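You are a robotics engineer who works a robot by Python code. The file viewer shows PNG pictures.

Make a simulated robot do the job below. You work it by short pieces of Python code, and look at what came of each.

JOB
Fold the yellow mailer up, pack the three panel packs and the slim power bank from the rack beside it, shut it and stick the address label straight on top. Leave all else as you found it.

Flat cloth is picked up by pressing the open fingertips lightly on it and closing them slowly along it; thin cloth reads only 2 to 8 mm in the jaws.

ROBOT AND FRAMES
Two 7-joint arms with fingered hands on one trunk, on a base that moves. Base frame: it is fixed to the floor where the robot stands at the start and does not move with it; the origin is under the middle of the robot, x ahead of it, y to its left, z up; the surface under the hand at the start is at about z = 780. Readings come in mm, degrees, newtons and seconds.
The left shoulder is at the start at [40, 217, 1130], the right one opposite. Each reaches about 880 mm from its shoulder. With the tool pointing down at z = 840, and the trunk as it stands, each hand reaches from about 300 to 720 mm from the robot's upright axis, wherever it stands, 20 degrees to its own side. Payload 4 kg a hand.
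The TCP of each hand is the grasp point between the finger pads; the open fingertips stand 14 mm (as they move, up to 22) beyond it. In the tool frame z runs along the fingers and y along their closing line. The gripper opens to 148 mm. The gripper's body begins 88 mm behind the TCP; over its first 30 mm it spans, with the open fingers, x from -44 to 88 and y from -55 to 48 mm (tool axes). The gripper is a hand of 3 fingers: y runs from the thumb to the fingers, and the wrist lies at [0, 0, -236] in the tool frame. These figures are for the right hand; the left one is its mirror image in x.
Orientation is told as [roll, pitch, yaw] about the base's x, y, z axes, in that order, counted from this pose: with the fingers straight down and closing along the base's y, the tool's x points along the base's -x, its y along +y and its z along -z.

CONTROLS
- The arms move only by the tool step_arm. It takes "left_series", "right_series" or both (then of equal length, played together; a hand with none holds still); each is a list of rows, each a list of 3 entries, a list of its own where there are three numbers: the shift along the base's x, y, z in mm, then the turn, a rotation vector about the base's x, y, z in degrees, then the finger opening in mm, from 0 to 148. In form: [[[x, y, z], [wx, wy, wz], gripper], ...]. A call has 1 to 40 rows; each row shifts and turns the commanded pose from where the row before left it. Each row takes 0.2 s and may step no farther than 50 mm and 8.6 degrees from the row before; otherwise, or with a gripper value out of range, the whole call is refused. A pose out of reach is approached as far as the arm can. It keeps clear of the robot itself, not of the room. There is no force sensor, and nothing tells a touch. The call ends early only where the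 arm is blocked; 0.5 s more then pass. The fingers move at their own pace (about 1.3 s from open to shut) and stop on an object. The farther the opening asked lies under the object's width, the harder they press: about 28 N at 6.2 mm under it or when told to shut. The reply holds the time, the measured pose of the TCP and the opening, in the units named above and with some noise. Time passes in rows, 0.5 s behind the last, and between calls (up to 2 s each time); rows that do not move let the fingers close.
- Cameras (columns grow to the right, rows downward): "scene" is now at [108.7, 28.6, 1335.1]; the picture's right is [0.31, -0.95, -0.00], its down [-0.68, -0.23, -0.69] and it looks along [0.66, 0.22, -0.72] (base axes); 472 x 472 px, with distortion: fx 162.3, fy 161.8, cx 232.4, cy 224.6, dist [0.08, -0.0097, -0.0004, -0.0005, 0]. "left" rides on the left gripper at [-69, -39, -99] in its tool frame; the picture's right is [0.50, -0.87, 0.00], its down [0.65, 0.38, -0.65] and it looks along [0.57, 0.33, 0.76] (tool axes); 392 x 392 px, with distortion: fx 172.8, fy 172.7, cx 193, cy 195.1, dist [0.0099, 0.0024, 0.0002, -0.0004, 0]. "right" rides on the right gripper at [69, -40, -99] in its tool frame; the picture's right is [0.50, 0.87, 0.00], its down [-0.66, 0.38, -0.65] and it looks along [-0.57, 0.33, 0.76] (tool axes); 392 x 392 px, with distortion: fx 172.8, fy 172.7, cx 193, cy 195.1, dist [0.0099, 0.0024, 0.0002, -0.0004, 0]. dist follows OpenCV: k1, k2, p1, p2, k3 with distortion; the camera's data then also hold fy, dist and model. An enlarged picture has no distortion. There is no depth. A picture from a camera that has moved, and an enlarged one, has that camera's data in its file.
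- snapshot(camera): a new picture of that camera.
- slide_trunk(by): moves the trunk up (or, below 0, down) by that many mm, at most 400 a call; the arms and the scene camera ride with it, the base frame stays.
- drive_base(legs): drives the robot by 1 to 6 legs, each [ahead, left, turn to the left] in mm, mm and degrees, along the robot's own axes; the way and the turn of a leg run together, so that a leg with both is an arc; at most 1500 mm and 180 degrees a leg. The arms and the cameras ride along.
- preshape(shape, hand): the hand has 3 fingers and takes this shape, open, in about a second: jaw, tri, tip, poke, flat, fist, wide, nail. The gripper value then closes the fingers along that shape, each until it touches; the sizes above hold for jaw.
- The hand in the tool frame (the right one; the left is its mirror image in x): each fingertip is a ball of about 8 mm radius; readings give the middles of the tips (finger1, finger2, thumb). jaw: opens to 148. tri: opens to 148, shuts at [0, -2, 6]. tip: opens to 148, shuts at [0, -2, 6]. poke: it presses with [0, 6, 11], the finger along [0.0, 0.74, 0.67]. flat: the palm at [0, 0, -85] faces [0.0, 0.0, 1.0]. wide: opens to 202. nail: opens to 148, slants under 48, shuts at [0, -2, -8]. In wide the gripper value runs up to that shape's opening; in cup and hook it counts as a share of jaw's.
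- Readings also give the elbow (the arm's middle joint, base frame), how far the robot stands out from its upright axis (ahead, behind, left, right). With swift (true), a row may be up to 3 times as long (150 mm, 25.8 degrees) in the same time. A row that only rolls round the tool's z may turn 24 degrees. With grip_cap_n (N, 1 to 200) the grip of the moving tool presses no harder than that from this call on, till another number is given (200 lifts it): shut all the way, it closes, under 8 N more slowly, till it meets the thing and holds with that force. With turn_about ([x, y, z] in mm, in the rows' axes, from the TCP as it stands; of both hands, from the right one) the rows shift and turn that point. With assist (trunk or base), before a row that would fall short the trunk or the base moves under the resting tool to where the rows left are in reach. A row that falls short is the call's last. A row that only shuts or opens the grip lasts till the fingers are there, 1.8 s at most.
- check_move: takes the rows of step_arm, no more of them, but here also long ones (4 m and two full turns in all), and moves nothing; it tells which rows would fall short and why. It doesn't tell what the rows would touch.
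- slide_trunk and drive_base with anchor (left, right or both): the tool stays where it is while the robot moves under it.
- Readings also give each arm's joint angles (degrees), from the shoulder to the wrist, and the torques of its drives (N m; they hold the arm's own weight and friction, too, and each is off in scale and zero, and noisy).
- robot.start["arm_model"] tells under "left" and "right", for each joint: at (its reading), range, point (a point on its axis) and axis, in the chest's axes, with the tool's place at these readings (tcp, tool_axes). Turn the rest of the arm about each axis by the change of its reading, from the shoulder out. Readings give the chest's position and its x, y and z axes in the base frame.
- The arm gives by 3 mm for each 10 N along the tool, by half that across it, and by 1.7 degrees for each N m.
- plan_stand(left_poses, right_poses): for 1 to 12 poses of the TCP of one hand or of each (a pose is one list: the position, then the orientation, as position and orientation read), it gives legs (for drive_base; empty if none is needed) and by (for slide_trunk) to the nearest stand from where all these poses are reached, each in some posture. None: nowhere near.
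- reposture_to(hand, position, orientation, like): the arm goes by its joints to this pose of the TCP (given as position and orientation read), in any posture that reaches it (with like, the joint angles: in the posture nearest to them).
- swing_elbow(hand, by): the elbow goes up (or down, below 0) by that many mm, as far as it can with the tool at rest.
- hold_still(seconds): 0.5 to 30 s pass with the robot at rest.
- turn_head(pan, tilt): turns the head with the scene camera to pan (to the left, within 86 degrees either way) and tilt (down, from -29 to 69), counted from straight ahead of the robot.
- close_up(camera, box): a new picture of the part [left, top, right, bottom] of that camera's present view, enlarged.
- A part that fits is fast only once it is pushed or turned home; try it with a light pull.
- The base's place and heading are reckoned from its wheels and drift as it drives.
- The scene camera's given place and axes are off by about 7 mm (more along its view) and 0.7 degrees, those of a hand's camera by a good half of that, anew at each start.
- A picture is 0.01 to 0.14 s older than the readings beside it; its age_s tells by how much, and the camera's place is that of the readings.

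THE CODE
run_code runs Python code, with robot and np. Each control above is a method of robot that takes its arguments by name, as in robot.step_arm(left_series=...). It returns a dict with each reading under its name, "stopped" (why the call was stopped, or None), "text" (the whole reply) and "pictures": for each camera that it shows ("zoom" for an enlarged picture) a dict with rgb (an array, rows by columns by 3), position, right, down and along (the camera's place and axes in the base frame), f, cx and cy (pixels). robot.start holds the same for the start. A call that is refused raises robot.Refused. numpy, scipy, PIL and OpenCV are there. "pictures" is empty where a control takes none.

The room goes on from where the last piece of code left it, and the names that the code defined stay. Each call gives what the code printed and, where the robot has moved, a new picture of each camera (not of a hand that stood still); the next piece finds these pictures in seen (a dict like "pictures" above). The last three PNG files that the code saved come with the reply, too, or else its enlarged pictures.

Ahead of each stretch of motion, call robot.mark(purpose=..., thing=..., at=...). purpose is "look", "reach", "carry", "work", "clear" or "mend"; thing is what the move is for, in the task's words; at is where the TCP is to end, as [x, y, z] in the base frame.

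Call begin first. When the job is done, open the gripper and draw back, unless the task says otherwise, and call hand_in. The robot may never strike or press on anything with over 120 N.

Request:
begin()

```text
The code runs in /workdir/runs/start0.
time_s: 0.0
left_position: [380.1, 469.8, 972.7]
left_orientation: [0.0, 0.1, -0.1]
left_finger_gap: 147.8
left_shape: jaw
left_fingertips: [[-71.4, 40.5, 5.4], [71.2, 40.7, 5.5], [-0.4, -82.0, 6.0]]
left_joint angles: [86.9, -6.0, 70.7, 109.2, 32.8, 140.1, 112.7]
left_joint torques: [17.66, -0.12, -5.64, -0.15, 0.02, 0.02, 0.07]
left_elbow: [407.6, 206.1, 1118.2]
right_position: [520.8, 45.8, 994.5]
right_orientation: [0.1, 0.0, -0.1]
right_finger_gap: 148.0
right_shape: jaw
right_fingertips: [[70.8, 41.2, 6.0], [-71.1, 41.3, 6.6], [0.4, -81.8, 6.2]]
right_joint angles: [100.9, 3.3, -87.5, 74.4, -120.2, 117.8, 122.2]
right_joint torques: [18.95, 2.34, 5.44, -0.5, 0.18, 0.0, -0.19]
right_elbow: [399.7, -206.7, 1202.7]
trunk travel left (down, up): [-300.0, 206.0]
robot x, y, heading: [1.7, -0.4, -0.1]
stands out: [603.0, 276.0, 528.0, 279.0]
chest position: [6.1, 1.6, 1129.5]
chest axes: [[1.0, 0.0, -0.005], [0.0, 1.0, -0.0011], [0.005, 0.0011, 1.0]]
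head pan, tilt: [18.2, 45.8]
at 0 s; pictures: scene, right, left
```

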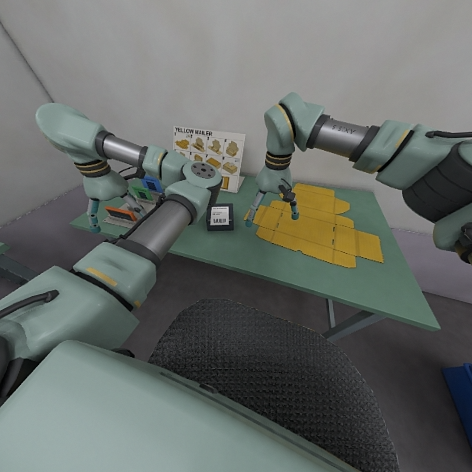

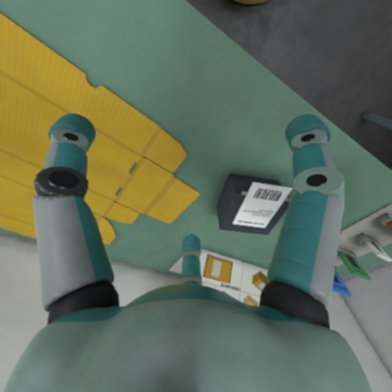

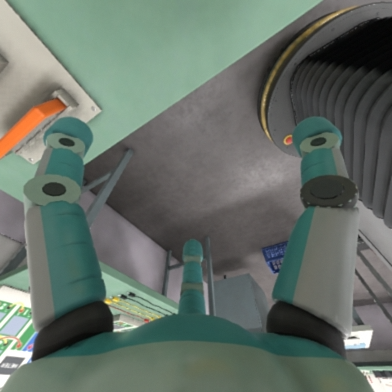

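```python
import numpy as np, cv2
from PIL import Image
print(robot.start.keys())
for k,v in robot.start.items():
    if k not in ('pictures','text'): print(k, v)
for k,p in robot.start['pictures'].items():
    print(k,{a:b for a,b in p.items() if a!='rgb'})
r=robot.close_up(camera='scene',box=[165,115,255,205]); Image.fromarray(r['pictures']['zoom']['rgb']).save('a.png')
print({a:b for a,b in r['pictures']['zoom'].items() if a!='rgb'}, r['pictures']['zoom']['rgb'].shape)
r=robot.close_up(camera='scene',box=[240,160,400,320]); Image.fromarray(r['pictures']['zoom']['rgb']).save('b.png')
r=robot.close_up(camera='scene',box=[70,145,190,265]); Image.fromarray(r['pictures']['zoom']['rgb']).save('c.png')
```

```text
dict_keys(['stopped', 'text', 'time_s', 'left_position', 'left_orientation', 'left_finger_gap', 'left_shape', 'left_fingertips', 'left_joint angles', 'left_joint torques', 'left_elbow', 'right_position', 'right_orientation', 'right_finger_gap', 'right_shape', 'right_fingertips', 'right_joint angles', 'right_joint torques', 'right_elbow', 'trunk travel left (down, up)', 'robot x, y, heading', 'stands out', 'chest position', 'chest axes', 'head pan, tilt', 'pictures', 'arm_model'])
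stopped None
time_s 0.0
left_position [380.1, 469.8, 972.7]
left_orientation [0.0, 0.1, -0.1]
left_finger_gap 147.8
left_shape jaw
left_fingertips [[-71.4, 40.5, 5.4], [71.2, 40.7, 5.5], [-0.4, -82.0, 6.0]]
left_joint angles [86.9, -6.0, 70.7, 109.2, 32.8, 140.1, 112.7]
left_joint torques [17.66, -0.12, -5.64, -0.15, 0.02, 0.02, 0.07]
left_elbow [407.6, 206.1, 1118.2]
right_position [520.8, 45.8, 994.5]
right_orientation [0.1, 0.0, -0.1]
right_finger_gap 148.0
right_shape jaw
right_fingertips [[70.8, 41.2, 6.0], [-71.1, 41.3, 6.6], [0.4, -81.8, 6.2]]
right_joint angles [100.9, 3.3, -87.5, 74.4, -120.2, 117.8, 122.2]
right_joint torques [18.95, 2.34, 5.44, -0.5, 0.18, 0.0, -0.19]
right_elbow [399.7, -206.7, 1202.7]
trunk travel left (down, up) [-300.0, 206.0]
robot x, y, heading [1.7, -0.4, -0.1]
stands out [603.0, 276.0, 528.0, 279.0]
chest position [6.1, 1.6, 1129.5]
chest axes [[1.0, 0.0, -0.005], [0.0, 1.0, -0.0011], [0.005, 0.0011, 1.0]]
head pan, tilt [18.2, 45.8]
arm_model {'left': {'at': [86.93, -5.95, 70.66, 109.19, 32.77, 140.13, 112.75], 'range': [[-66.0, 170.0], [-23.0, 147.0], [-147.0, 147.0], [2.0, 144.0], [-164.0, 164.0], [-164.0, 164.0], [-172.0, 172.0]], 'point': [[34.3, 145.1, 1.2], [34.3, 215.3, 1.2], [143.2, 203.9, -4.1], [400.6, 205.7, -6.6], [410.4, 293.8, 24.1], [369.0, 467.5, 85.5], [369.5, 467.6, 30.5]], 'axis': [[0.0, -1.0, -0.0011], [0.0485, -0.0011, 0.9988], [-0.9934, 0.1036, 0.0484], [0.0115, -0.3305, 0.9437], [0.2192, -0.92, -0.3249], [-0.3393, -0.7995, 0.4957], [-0.0092, -0.0017, 1.0]], 'slides': [False, False, False, False, False, False, False], 'tcp': [371.2, 467.9, -150.2], 'tool_axes': [[-1.0, -0.0002, -0.0092], [-0.0002, 1.0, 0.0017], [0.0092, 0.0017, -1.0]]}, 'right': {'at': [100.94, 3.35, -87.49, 74.42, -120.22, 117.83, 122.22], 'range':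 [[-66.0, 170.0], [-23.0, 147.0], [-147.0, 147.0], [2.0, 144.0], [-164.0, 164.0], [-164.0, 164.0], [-172.0, 172.0]], 'point': [[34.3, -147.7, 0.8], [34.3, -217.8, 0.8], [141.6, -224.2, 22.0], [393.4, -209.2, 73.4], [448.9, -135.0, 88.0], [507.5, 43.5, 107.9], [508.0, 43.6, 52.9]], 'axis': [[0.0, -1.0, -0.0011], [0.1947, 0.0011, -0.9809], [0.9792, -0.0586, 0.1943], [-0.197, -0.0449, 0.9794], [0.3099, 0.9449, 0.1056], [-0.4551, 0.7348, -0.5029], [0.0102, 0.0027, -0.9999]], 'slides': [False, False, False, False, False, False, False], 'tcp': [509.9, 44.1, -127.8], 'tool_axes': [[-0.9999, 0.0019, -0.0102], [0.0019, 1.0, 0.0027], [0.0102, 0.0027, -0.9999]]}}
scene {'position': array([ 108.7,   28.6, 1335.1]), 'right': array([ 3.131e-01, -9.497e-01, -5.000e-04]), 'down': array([-0.6842, -0.2251, -0.6937]), 'along': array([ 0.6587,  0.2175, -0.7203]), 'f': 162.3, 'cx': 232.4, 'cy': 224.6, 'fy': 161.8, 'dist': array([ 0.08  , -0.0097, -0.0004, -0.0005,  0.    ]), 'model': 'radial', 'age_s': 0.019}
right {'position': array([ 449.9,    8.2, 1093.8]), 'right': array([-0.4981,  0.8671, -0.0012]), 'down': array([0.6555, 0.3775, 0.6541]), 'along': array([ 0.5676,  0.325 , -0.7564]), 'f': 172.8, 'cx': 193.0, 'cy': 195.1, 'fy': 172.7, 'dist': array([ 0.0099,  0.0024,  0.0002, -0.0004,  0.    ]), 'model': 'radial', 'age_s': 0.027}
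left {'position': array([ 448.9,  432.3, 1072.3]), 'right': array([-0.4992, -0.8664,  0.001 ]), 'down': array([-0.6556,  0.3784,  0.6534]), 'along': array([-0.5665,  0.3256, -0.7571]), 'f': 172.8, 'cx': 193.0, 'cy': 195.1, 'fy': 172.7, 'dist': array([ 0.0099,  0.0024,  0.0002, -0.0004,  0.    ]), 'model': 'radial', 'age_s': 0.023}
{'position': array([ 108.7,   28.6, 1335.1]), 'right': array([ 3.131e-01, -9.497e-01, -5.000e-04]), 'down': array([-0.6842, -0.2251, -0.6937]), 'along': array([ 0.6587,  0.2175, -0.7203]), 'f': 860.8, 'cx': 352.2, 'cy': 569.2, 'age_s': 0.019} (472, 472, 3)
at 0 s; pictures: a.png, b.png, c.png
```

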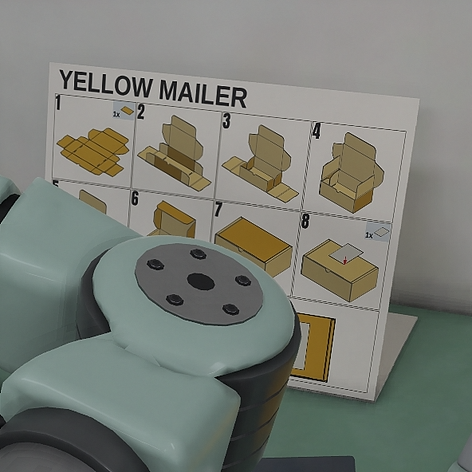

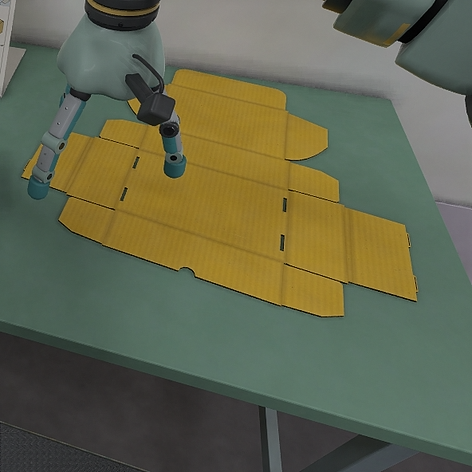

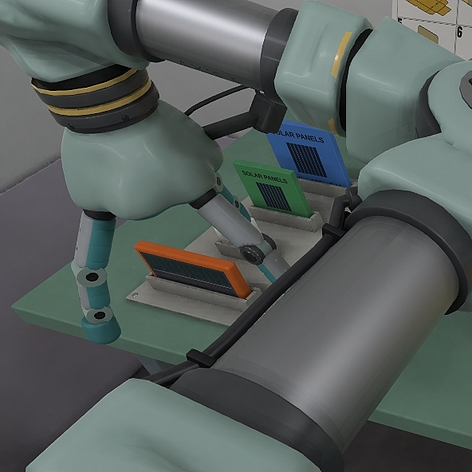

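```python
def zoom(cam,box,name,scale=2):
    r=robot.close_up(camera=cam,box=box); p=r['pictures']['zoom']
    im=Image.fromarray(p['rgb']); im=im.resize((im.width*scale,im.height*scale),Image.LANCZOS); im.save(name)
    return p
z1=zoom('scene',[172,128,212,168],'a.png')
z2=zoom('scene',[205,132,245,172],'b.png')
z3=zoom('right',[170,230,290,350],'c.png')
```

```text
at 0 s; pictures: a.png, b.png, c.png
```

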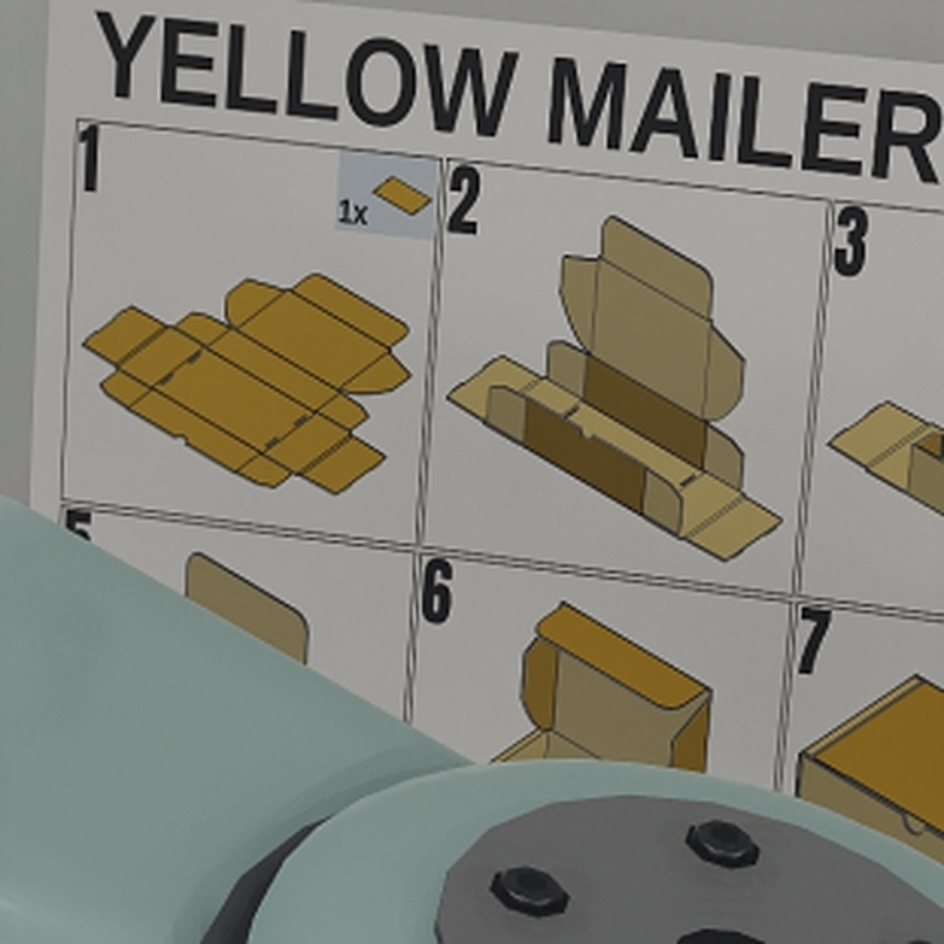

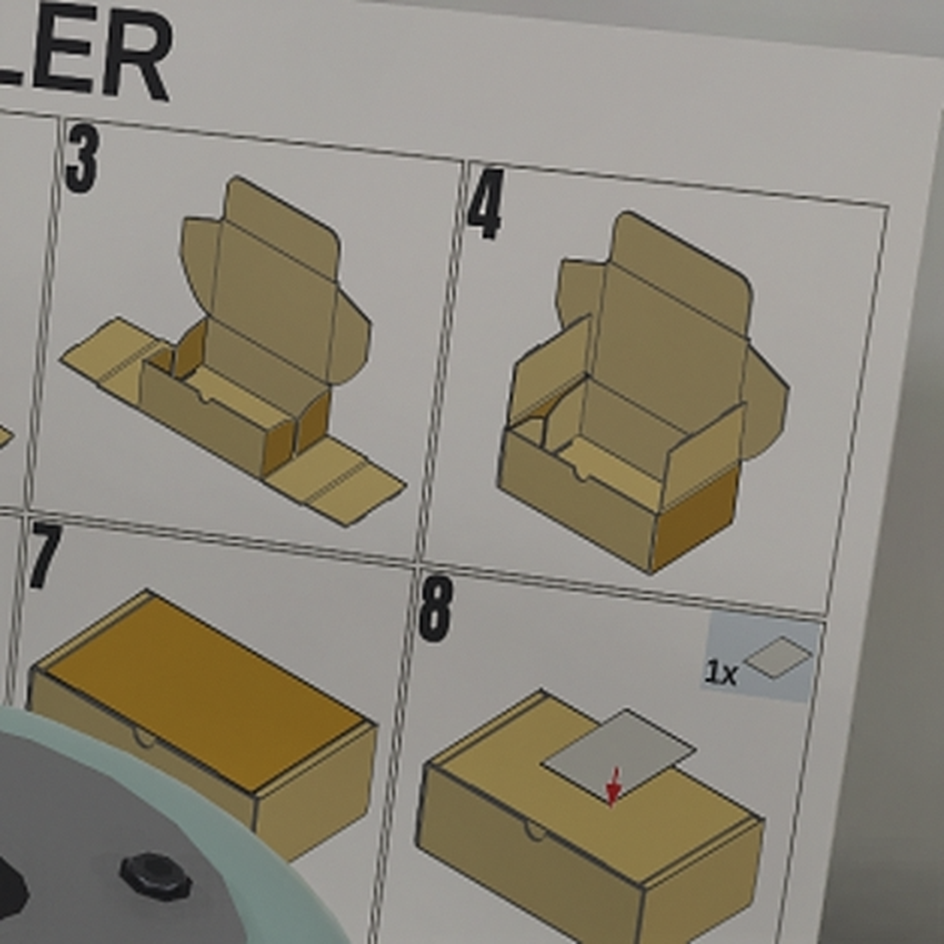

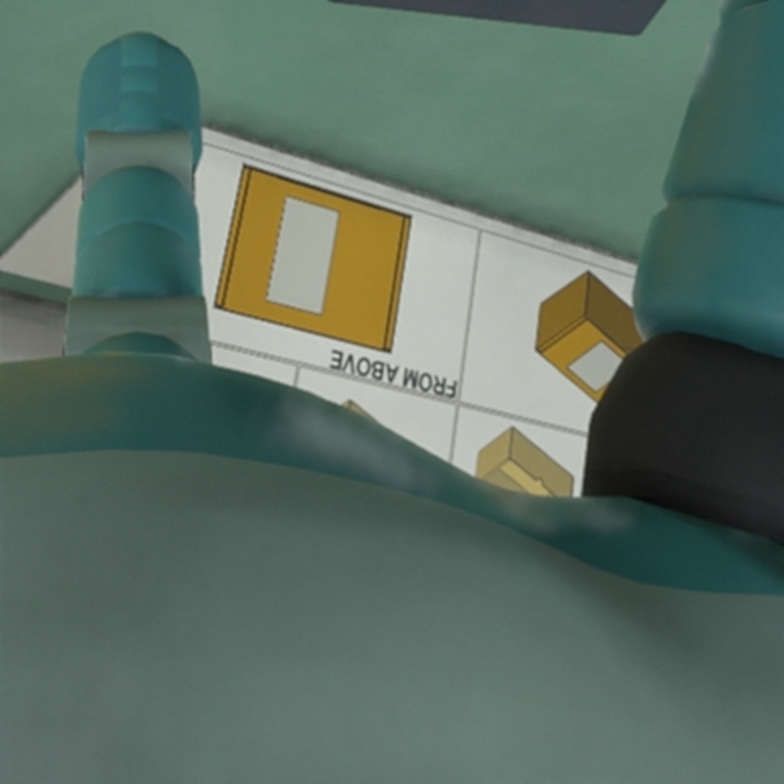

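```python
def proj(p,P):
    P=np.asarray(P,float); d=P-p['position']
    x=d@p['right']; y=d@p['down']; z=d@p['along']
    a=x/z;b=y/z
    if 'dist' in p and p.get('dist') is not None:
        k1,k2,p1,p2,k3=p['dist']; r2=a*a+b*b; g=1+k1*r2+k2*r2*r2+k3*r2**3
        a,b=a*g+2*p1*a*b+p2*(r2+2*a*a), b*g+p1*(r2+2*b*b)+2*p2*a*b
    return np.stack([p['cx']+p['f']*a,p['cy']+p.get('fy',p['f'])*b],-1), z
def ray(p,u,v):
    a=(u-p['cx'])/p['f']; b=(v-p['cy'])/p.get('fy',p['f'])
    if 'dist' in p and p.get('dist') is not None:
        pt=cv2.undistortPointsIter(np.array([[[a,b]]],float),np.eye(3),np.array(p['dist'],float),None,None,(3,100,1e-9))[0,0]; a,b=pt
    d=p['along']+a*p['right']+b*p['down']; return d/np.linalg.norm(d)
def onz(p,u,v,z):
    d=ray(p,u,v); return p['position']+d*(z-p['position'][2])/d[2]
def tri(obs):
    A=np.zeros((3,3));b=np.zeros(3)
    for p,u,v in obs:
        d=ray(p,u,v); M=np.eye(3)-np.outer(d,d); A+=M; b+=M@p['position']
    X=np.linalg.solve(A,b)
    return X,[float(np.linalg.norm(np.cross(ray(p,u,v),X-p['position']))) for p,u,v in obs]
def tiles(cam,box,size):
    out=[]
    l,t,r,b=box
    nx=max(1,int(np.ceil((r-l-size)/(size*0.8)))+1); ny=max(1,int(np.ceil((b-t-size)/(size*0.8)))+1)
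    for x in np.linspace(l,r-size,nx):
        for y in np.linspace(t,b-size,ny):
            out.append(robot.close_up(camera=cam,box=[int(x),int(y),int(x)+size,int(y)+size])['pictures']['zoom'])
    return out
def topview(ps,x0,x1,y0,y1,z,s=1.5,name=None,grid=50):
    # picture: up=+x, left=+y
    H=int((x1-x0)*s);W=int((y1-y0)*s)
    xs=x1-(np.arange(H)+.5)/s; ys=y1-(np.arange(W)+.5)/s
    P=np.stack([np.repeat(xs[:,None],W,1),np.repeat(ys[None],H,0),np.full((H,W),z)],-1)
    out=np.zeros((H,W,3),np.uint8); best=np.zeros((H,W))
    for p in ps:
        uv,zz=proj(p,P); h,w=p['rgb'].shape[:2]
        m=np.minimum(np.minimum(uv[...,0],w-1-uv[...,0]),np.minimum(uv[...,1],h-1-uv[...,1]))
        m[zz<=0]=-1
        im=cv2.remap(p['rgb'],uv[...,0].astype(np.float32),uv[...,1].astype(np.float32),cv2.INTER_CUBIC)
        k=m>best; out[k]=im[k]; best[k]=m[k]
    raw=out.copy()
    if grid:
        for x in range(int(np.ceil(x0/grid))*grid,int(x1)+1,grid):
            r=int((x1-x)*s); cv2.line(out,(0,r),(12,r),(255,0,0),1); cv2.putText(out,str(x),(14,r+4),0,0.4,(255,255,255),1)
            for y in range(int(np.ceil(y0/grid))*grid,int(y1)+1,grid):
                c=int((y1-y)*s); cv2.drawMarker(out,(c,r),(255,0,0),cv2.MARKER_CROSS,5,1)
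        for y in range(int(np.ceil(y0/grid))*grid,int(y1)+1,grid):
            c=int((y1-y)*s); cv2.putText(out,str(y),(c-14,12),0,0.4,(255,255,255),1)
    if name: Image.fromarray(out).save(name)
    return raw
S0=tiles('scene',[235,170,400,280],70)
print(len(S0))
t=topview(S0,380,950,-480,220,780,s=1.8,name='a.png')
R0=tiles('right',[0,0,392,300],130)
t=topview(R0,380,950,-280,420,780,s=1.8,name='b.png')
```

```text
6
at 0 s; pictures: a.png, b.png
```

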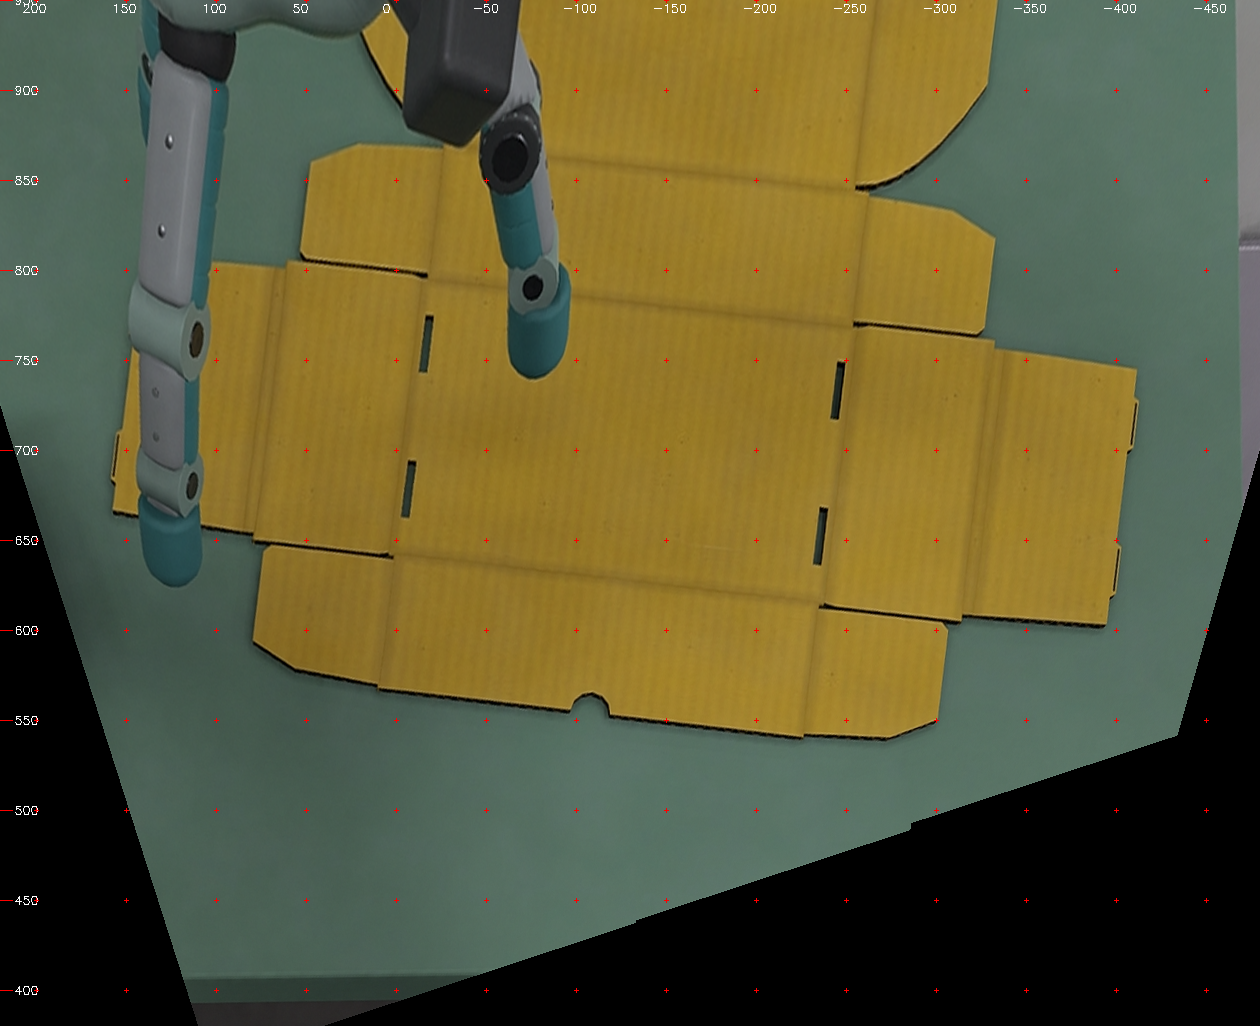

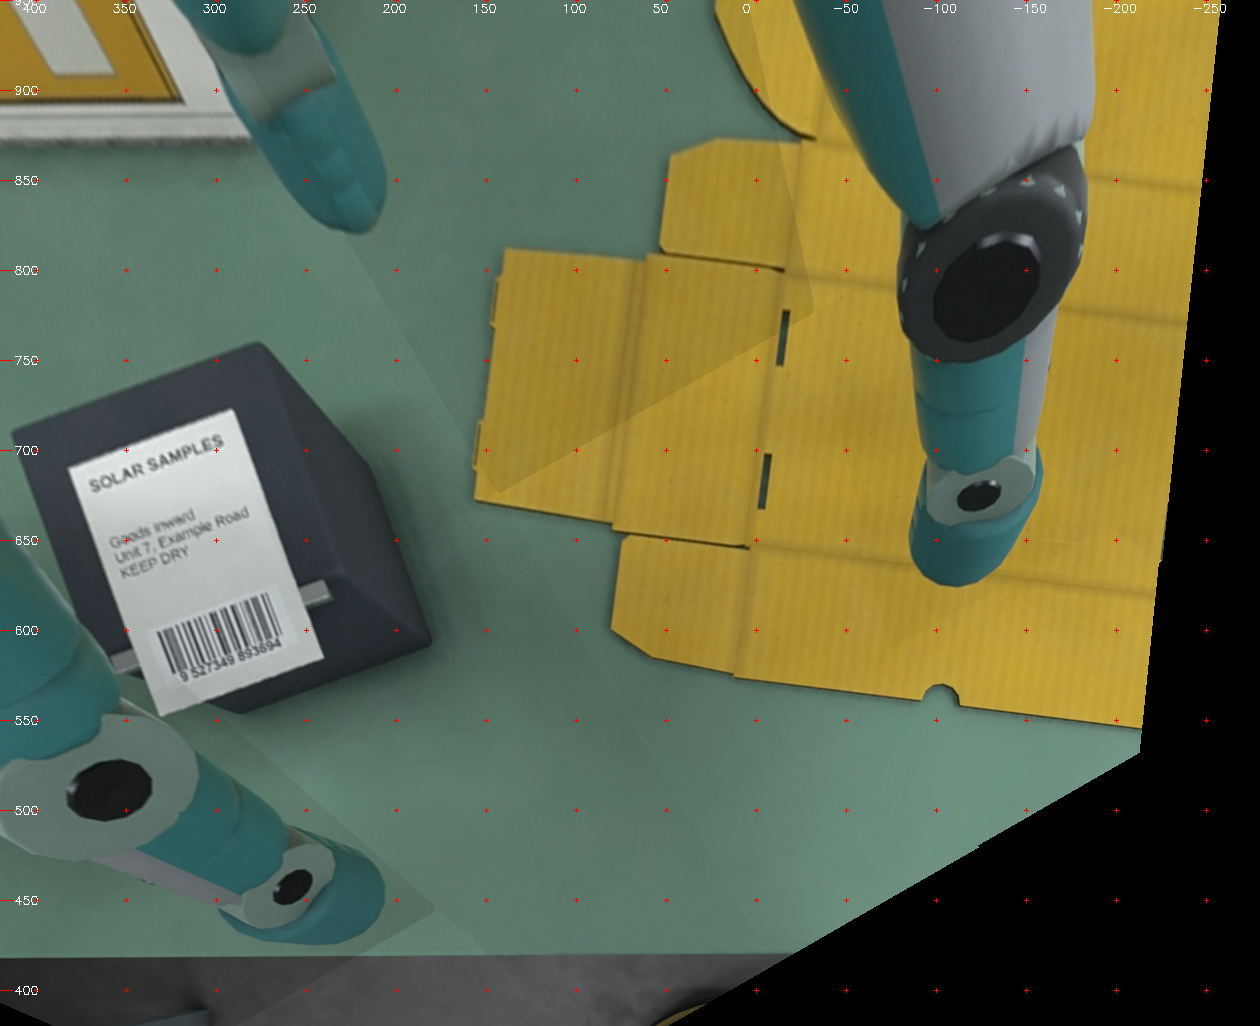

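```python
S1=tiles('scene',[60,110,450,340],70)
t=topview(S1,380,1150,-520,950,780,s=1.0,name='a.png')
t=topview(S1,500,1120,-450,200,783,s=2.0,name='b.png')
z3=zoom('left',[0,40,150,190],'c.png')
```

```text
at 0 s; pictures: a.png, b.png, c.png
```

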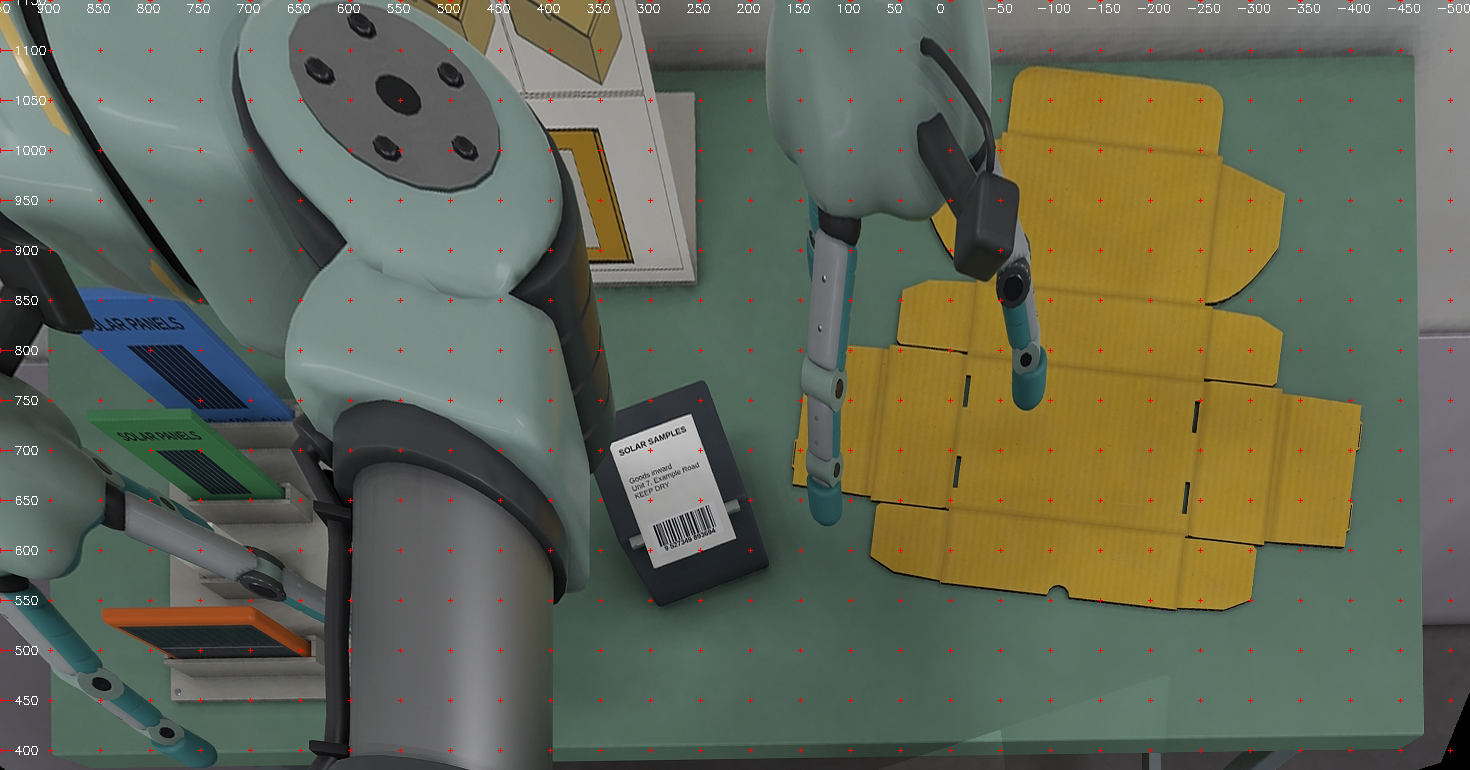

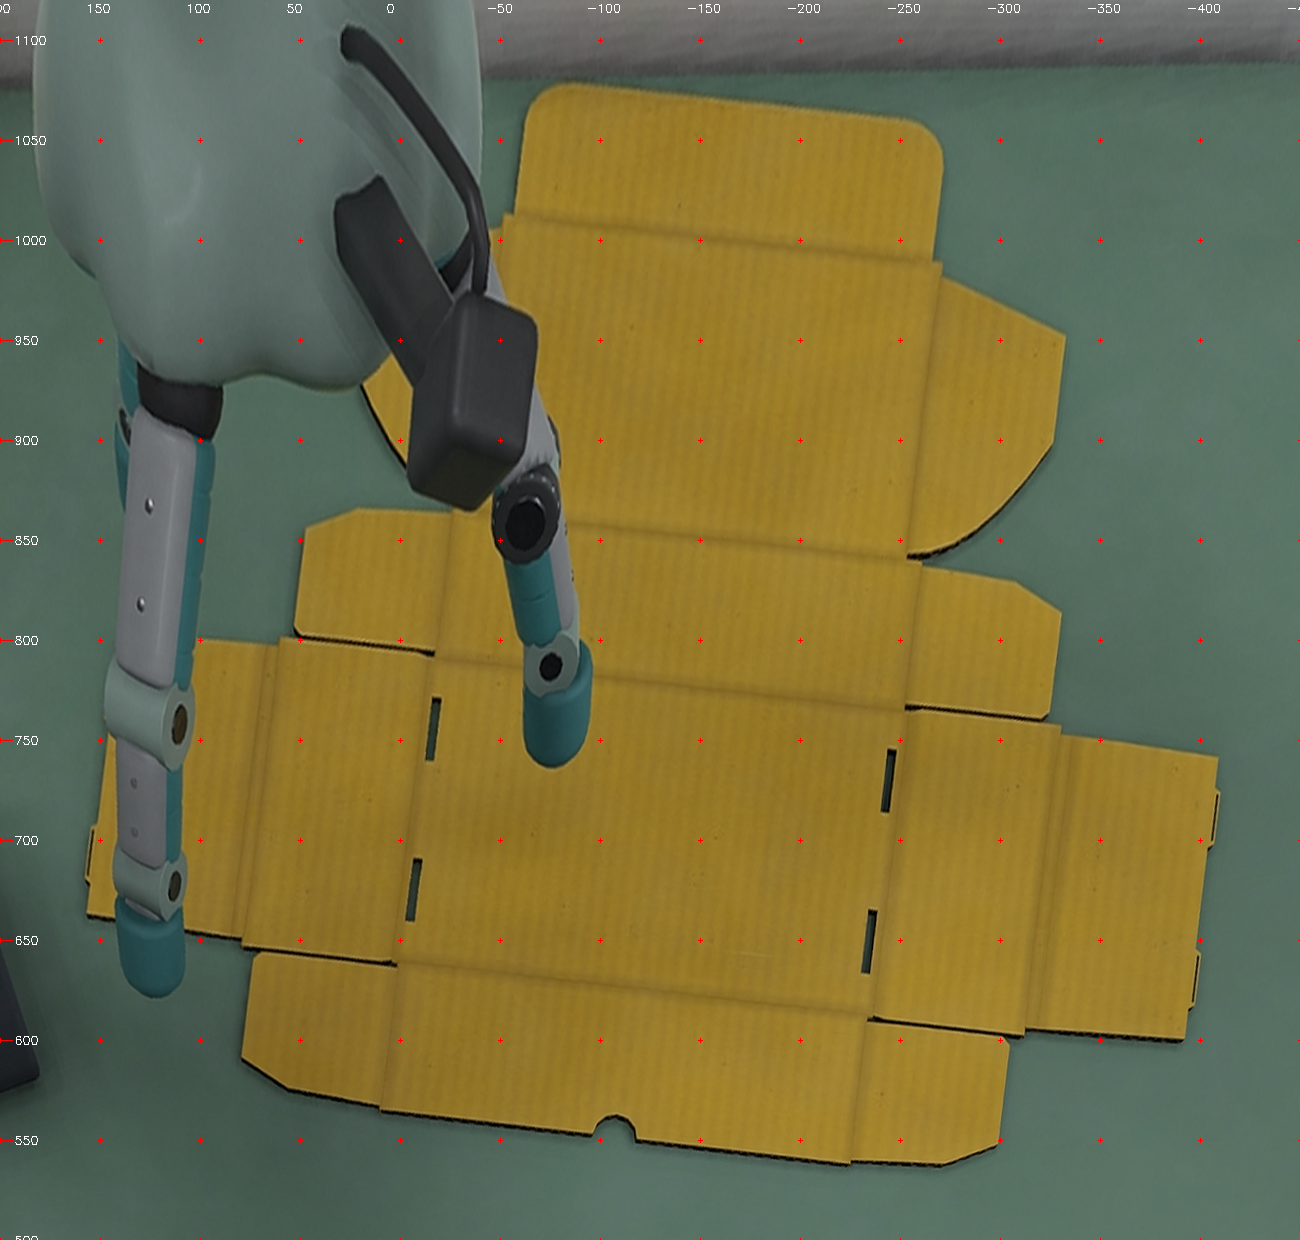

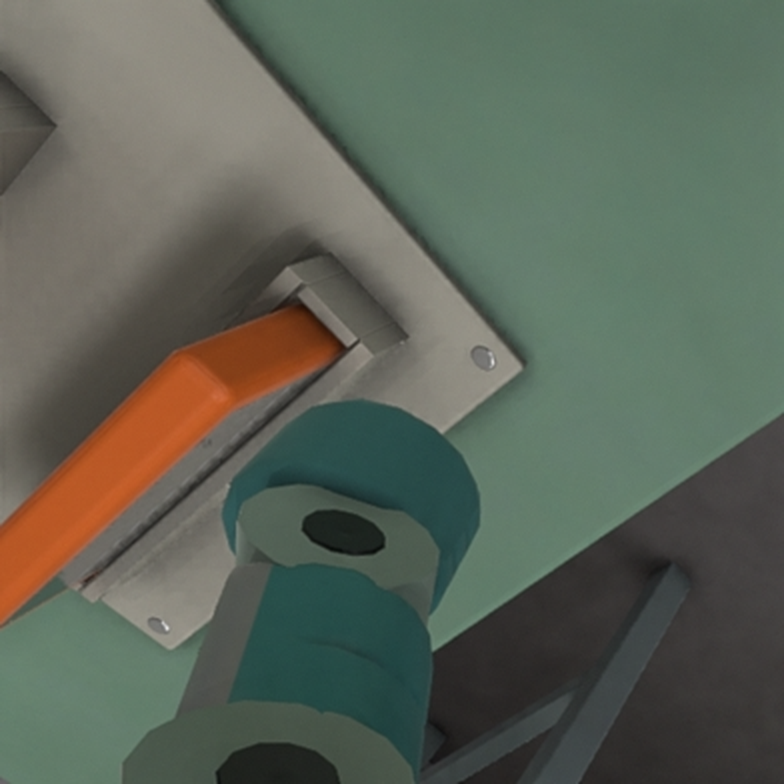

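```python
z1=zoom('scene',[330,240,365,275],'a.png')
z2=zoom('scene',[352,228,390,266],'b.png')
z3=zoom('right',[140,130,210,230],'c.png')
```

```text
at 0 s; pictures: a.png, b.png, c.png
```

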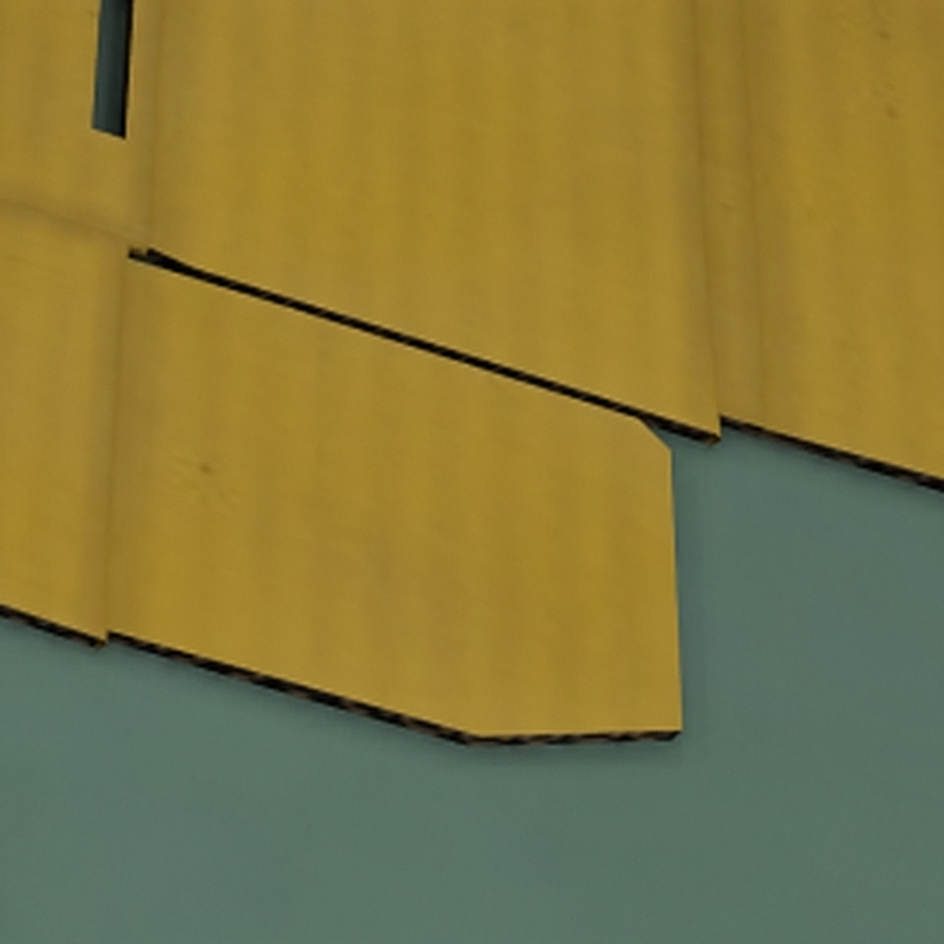

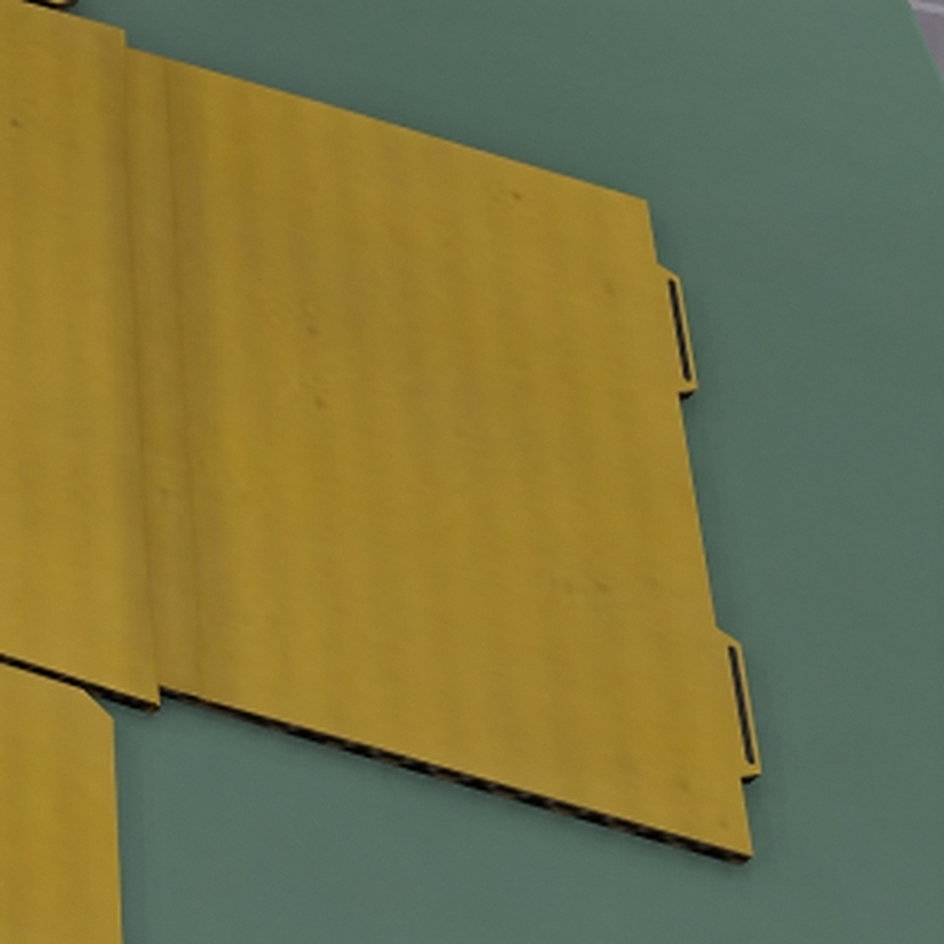

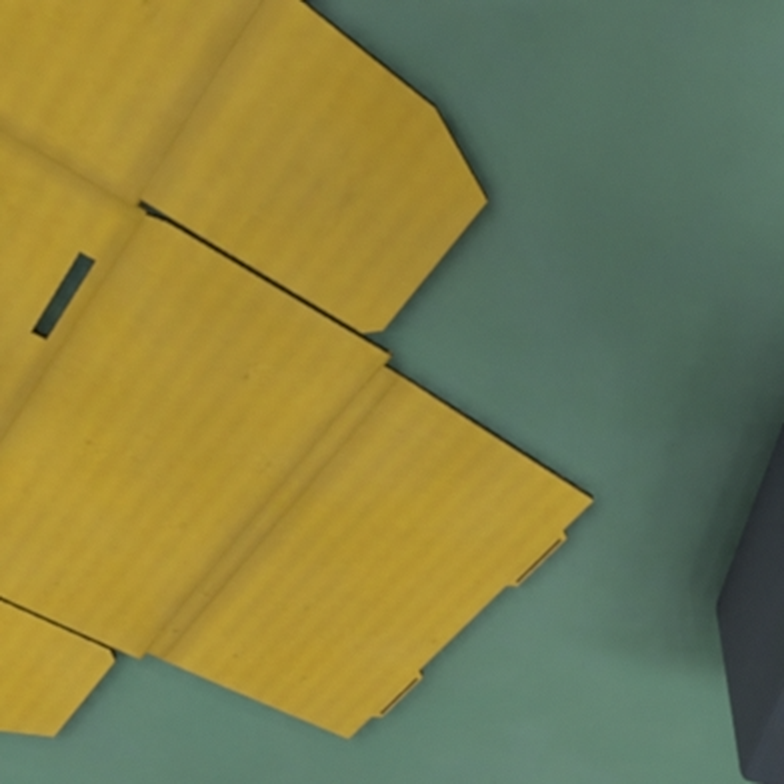

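```python
z1=zoom('scene',[238,160,308,230],'a.png')
z2=zoom('left',[230,0,392,260],'b.png')
z3=zoom('scene',[75,150,155,230],'c.png')
```

```text
at 0 s; pictures: a.png, b.png, c.png
```

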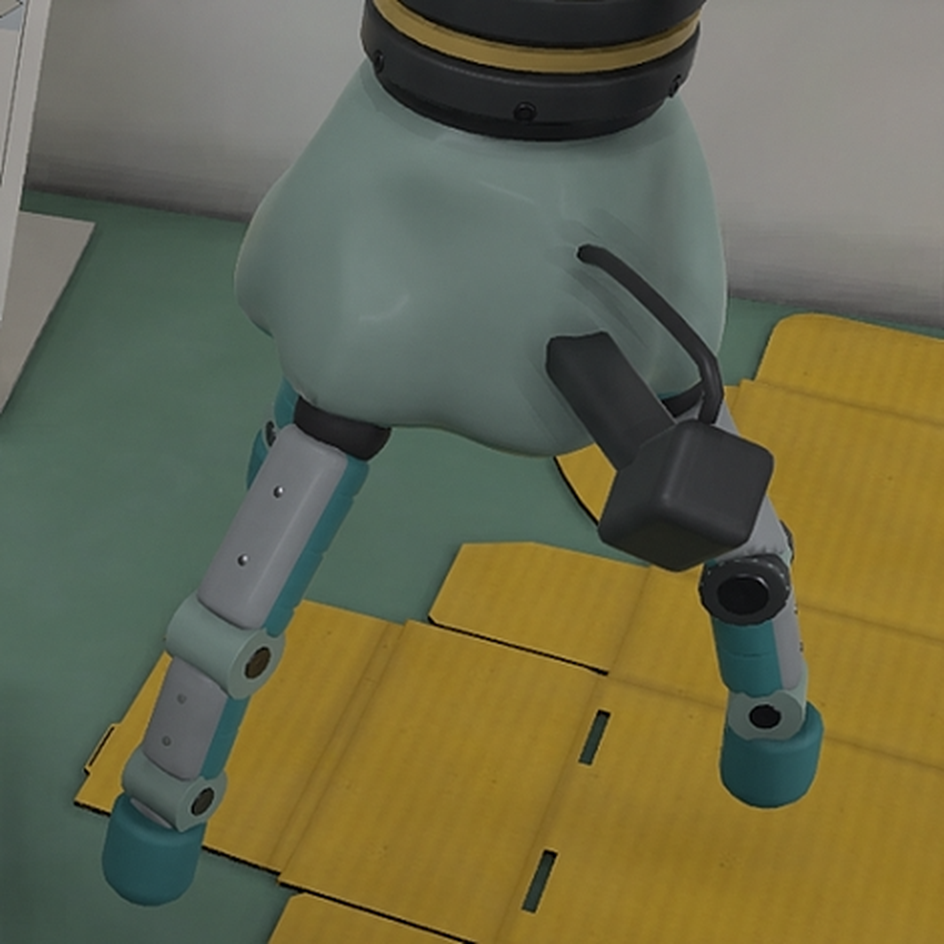

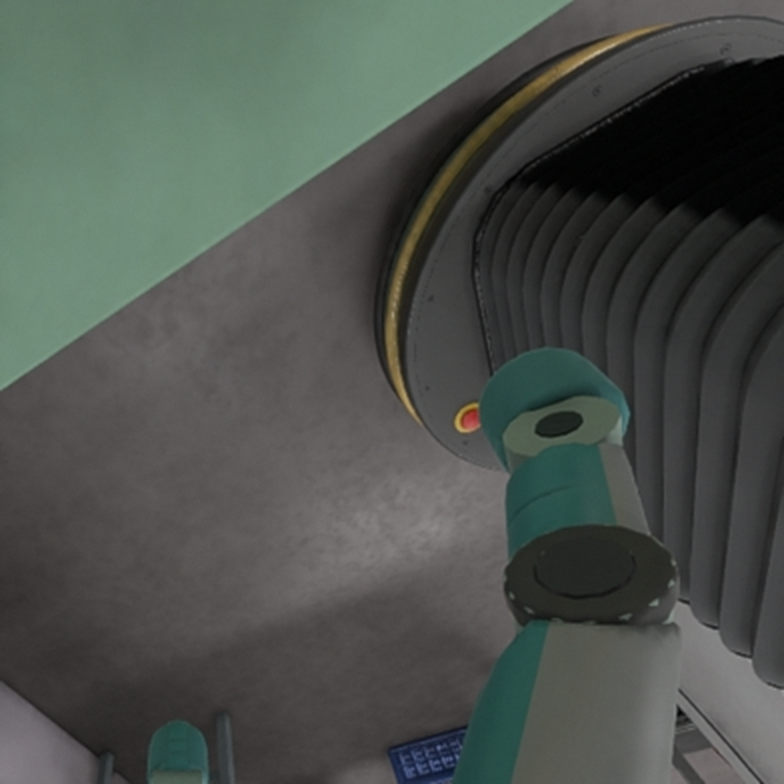

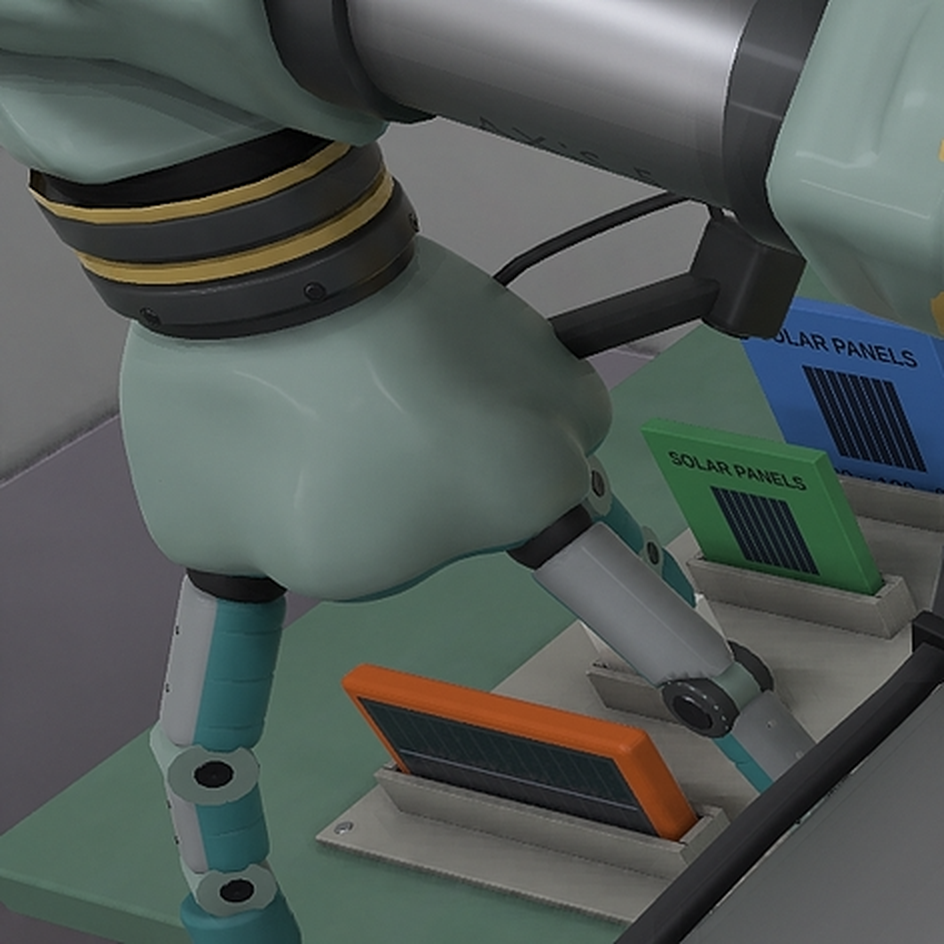

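```python
pL=robot.start['pictures']['left']; pS=robot.start['pictures']['scene']
# base ring & bellows in the left camera (zoom z2)
for nm,(u,v) in dict(ring1=(395,300),ring2=(470,140),ring3=(620,40),ring4=(410,410),bel1=(510,180),bel2=(720,65),bel3=(478,250),bel4=(492,370),c1=(560,200),c2=(700,240),c3=(784,290)).items():
    print(nm,[np.round(onz(z2,u,v,z)[:2]).tolist() for z in (200,250,300,350,600,780)])
for (u,v) in [(215,298),(260,310),(310,335),(180,320),(350,370),(380,410)]:
    print((u,v),[np.round(onz(pS,u,v,z)[:2]).tolist() for z in (800,850,900,950,1000)])
for (u,v) in [(330,335),(385,315),(328,300)]:
    print('leg',(u,v),[np.round(onz(pS,u,v,z)[:2]).tolist() for z in (0,100,700)])
z1=zoom('scene',[130,260,430,472],'a.png')
```

```text
ring1 [[-924.0, -358.0], [-845.0, -313.0], [-766.0, -267.0], [-688.0, -222.0], [-294.0, 4.0], [-11.0, 168.0]]
ring2 [[-248.0, -448.0], [-208.0, -397.0], [-168.0, -347.0], [-128.0, -297.0], [72.0, -44.0], [215.0, 137.0]]
ring3 [[-146.0, -692.0], [-111.0, -628.0], [-77.0, -563.0], [-43.0, -499.0], [127.0, -177.0], [250.0, 56.0]]
ring4 [[-2292.0, -617.0], [-2135.0, -557.0], [-1978.0, -497.0], [-1821.0, -437.0], [-1035.0, -136.0], [-470.0, 81.0]]
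bel1 [[-462.0, -595.0], [-410.0, -536.0], [-358.0, -477.0], [-306.0, -418.0], [-44.0, -124.0], [144.0, 88.0]]
bel2 [[-340.0, -939.0], [-295.0, -860.0], [-249.0, -782.0], [-204.0, -703.0], [22.0, -310.0], [185.0, -27.0]]
bel3 [[-760.0, -593.0], [-691.0, -534.0], [-622.0, -476.0], [-552.0, -417.0], [-206.0, -123.0], [44.0, 89.0]]
bel4 [[-1899.0, -938.0], [-1764.0, -860.0], [-1629.0, -781.0], [-1495.0, -703.0], [-822.0, -310.0], [-338.0, -27.0]]
c1 [[-636.0, -766.0], [-574.0, -698.0], [-512.0, -629.0], [-449.0, -560.0], [-138.0, -217.0], [85.0, 31.0]]
c2 [[-1117.0, -1298.0], [-1027.0, -1198.0], [-937.0, -1099.0], [-848.0, -1000.0], [-399.0, -504.0], [-76.0, -147.0]]
c3 [[-1696.0, -1813.0], [-1573.0, -1685.0], [-1450.0, -1556.0], [-1327.0, -1427.0], [-713.0, -784.0], [-270.0, -320.0]]
(215, 298) [[275.0, 141.0], [260.0, 131.0], [244.0, 120.0], [228.0, 110.0], [213.0, 99.0]]
(260, 310) [[286.0, 0.0], [269.0, 3.0], [253.0, 6.0], [236.0, 8.0], [220.0, 11.0]]
(310, 335) [[271.0, -137.0], [256.0, -122.0], [241.0, -106.0], [225.0, -91.0], [210.0, -75.0]]
(180, 320) [[190.0, 213.0], [182.0, 196.0], [175.0, 179.0], [167.0, 162.0], [160.0, 144.0]]
(350, 370) [[232.0, -222.0], [220.0, -199.0], [209.0, -175.0], [197.0, -152.0], [186.0, -129.0]]
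(380, 410) [[186.0, -267.0], [179.0, -240.0], [172.0, -212.0], [164.0, -184.0], [157.0, -157.0]]
leg (330, 335) [[558.0, -509.0], [525.0, -469.0], [323.0, -227.0]]
leg (385, 315) [[820.0, -876.0], [766.0, -808.0], [447.0, -402.0]]
leg (328, 300) [[793.0, -518.0], [742.0, -477.0], [434.0, -231.0]]
at 0 s; pictures: a.png
```

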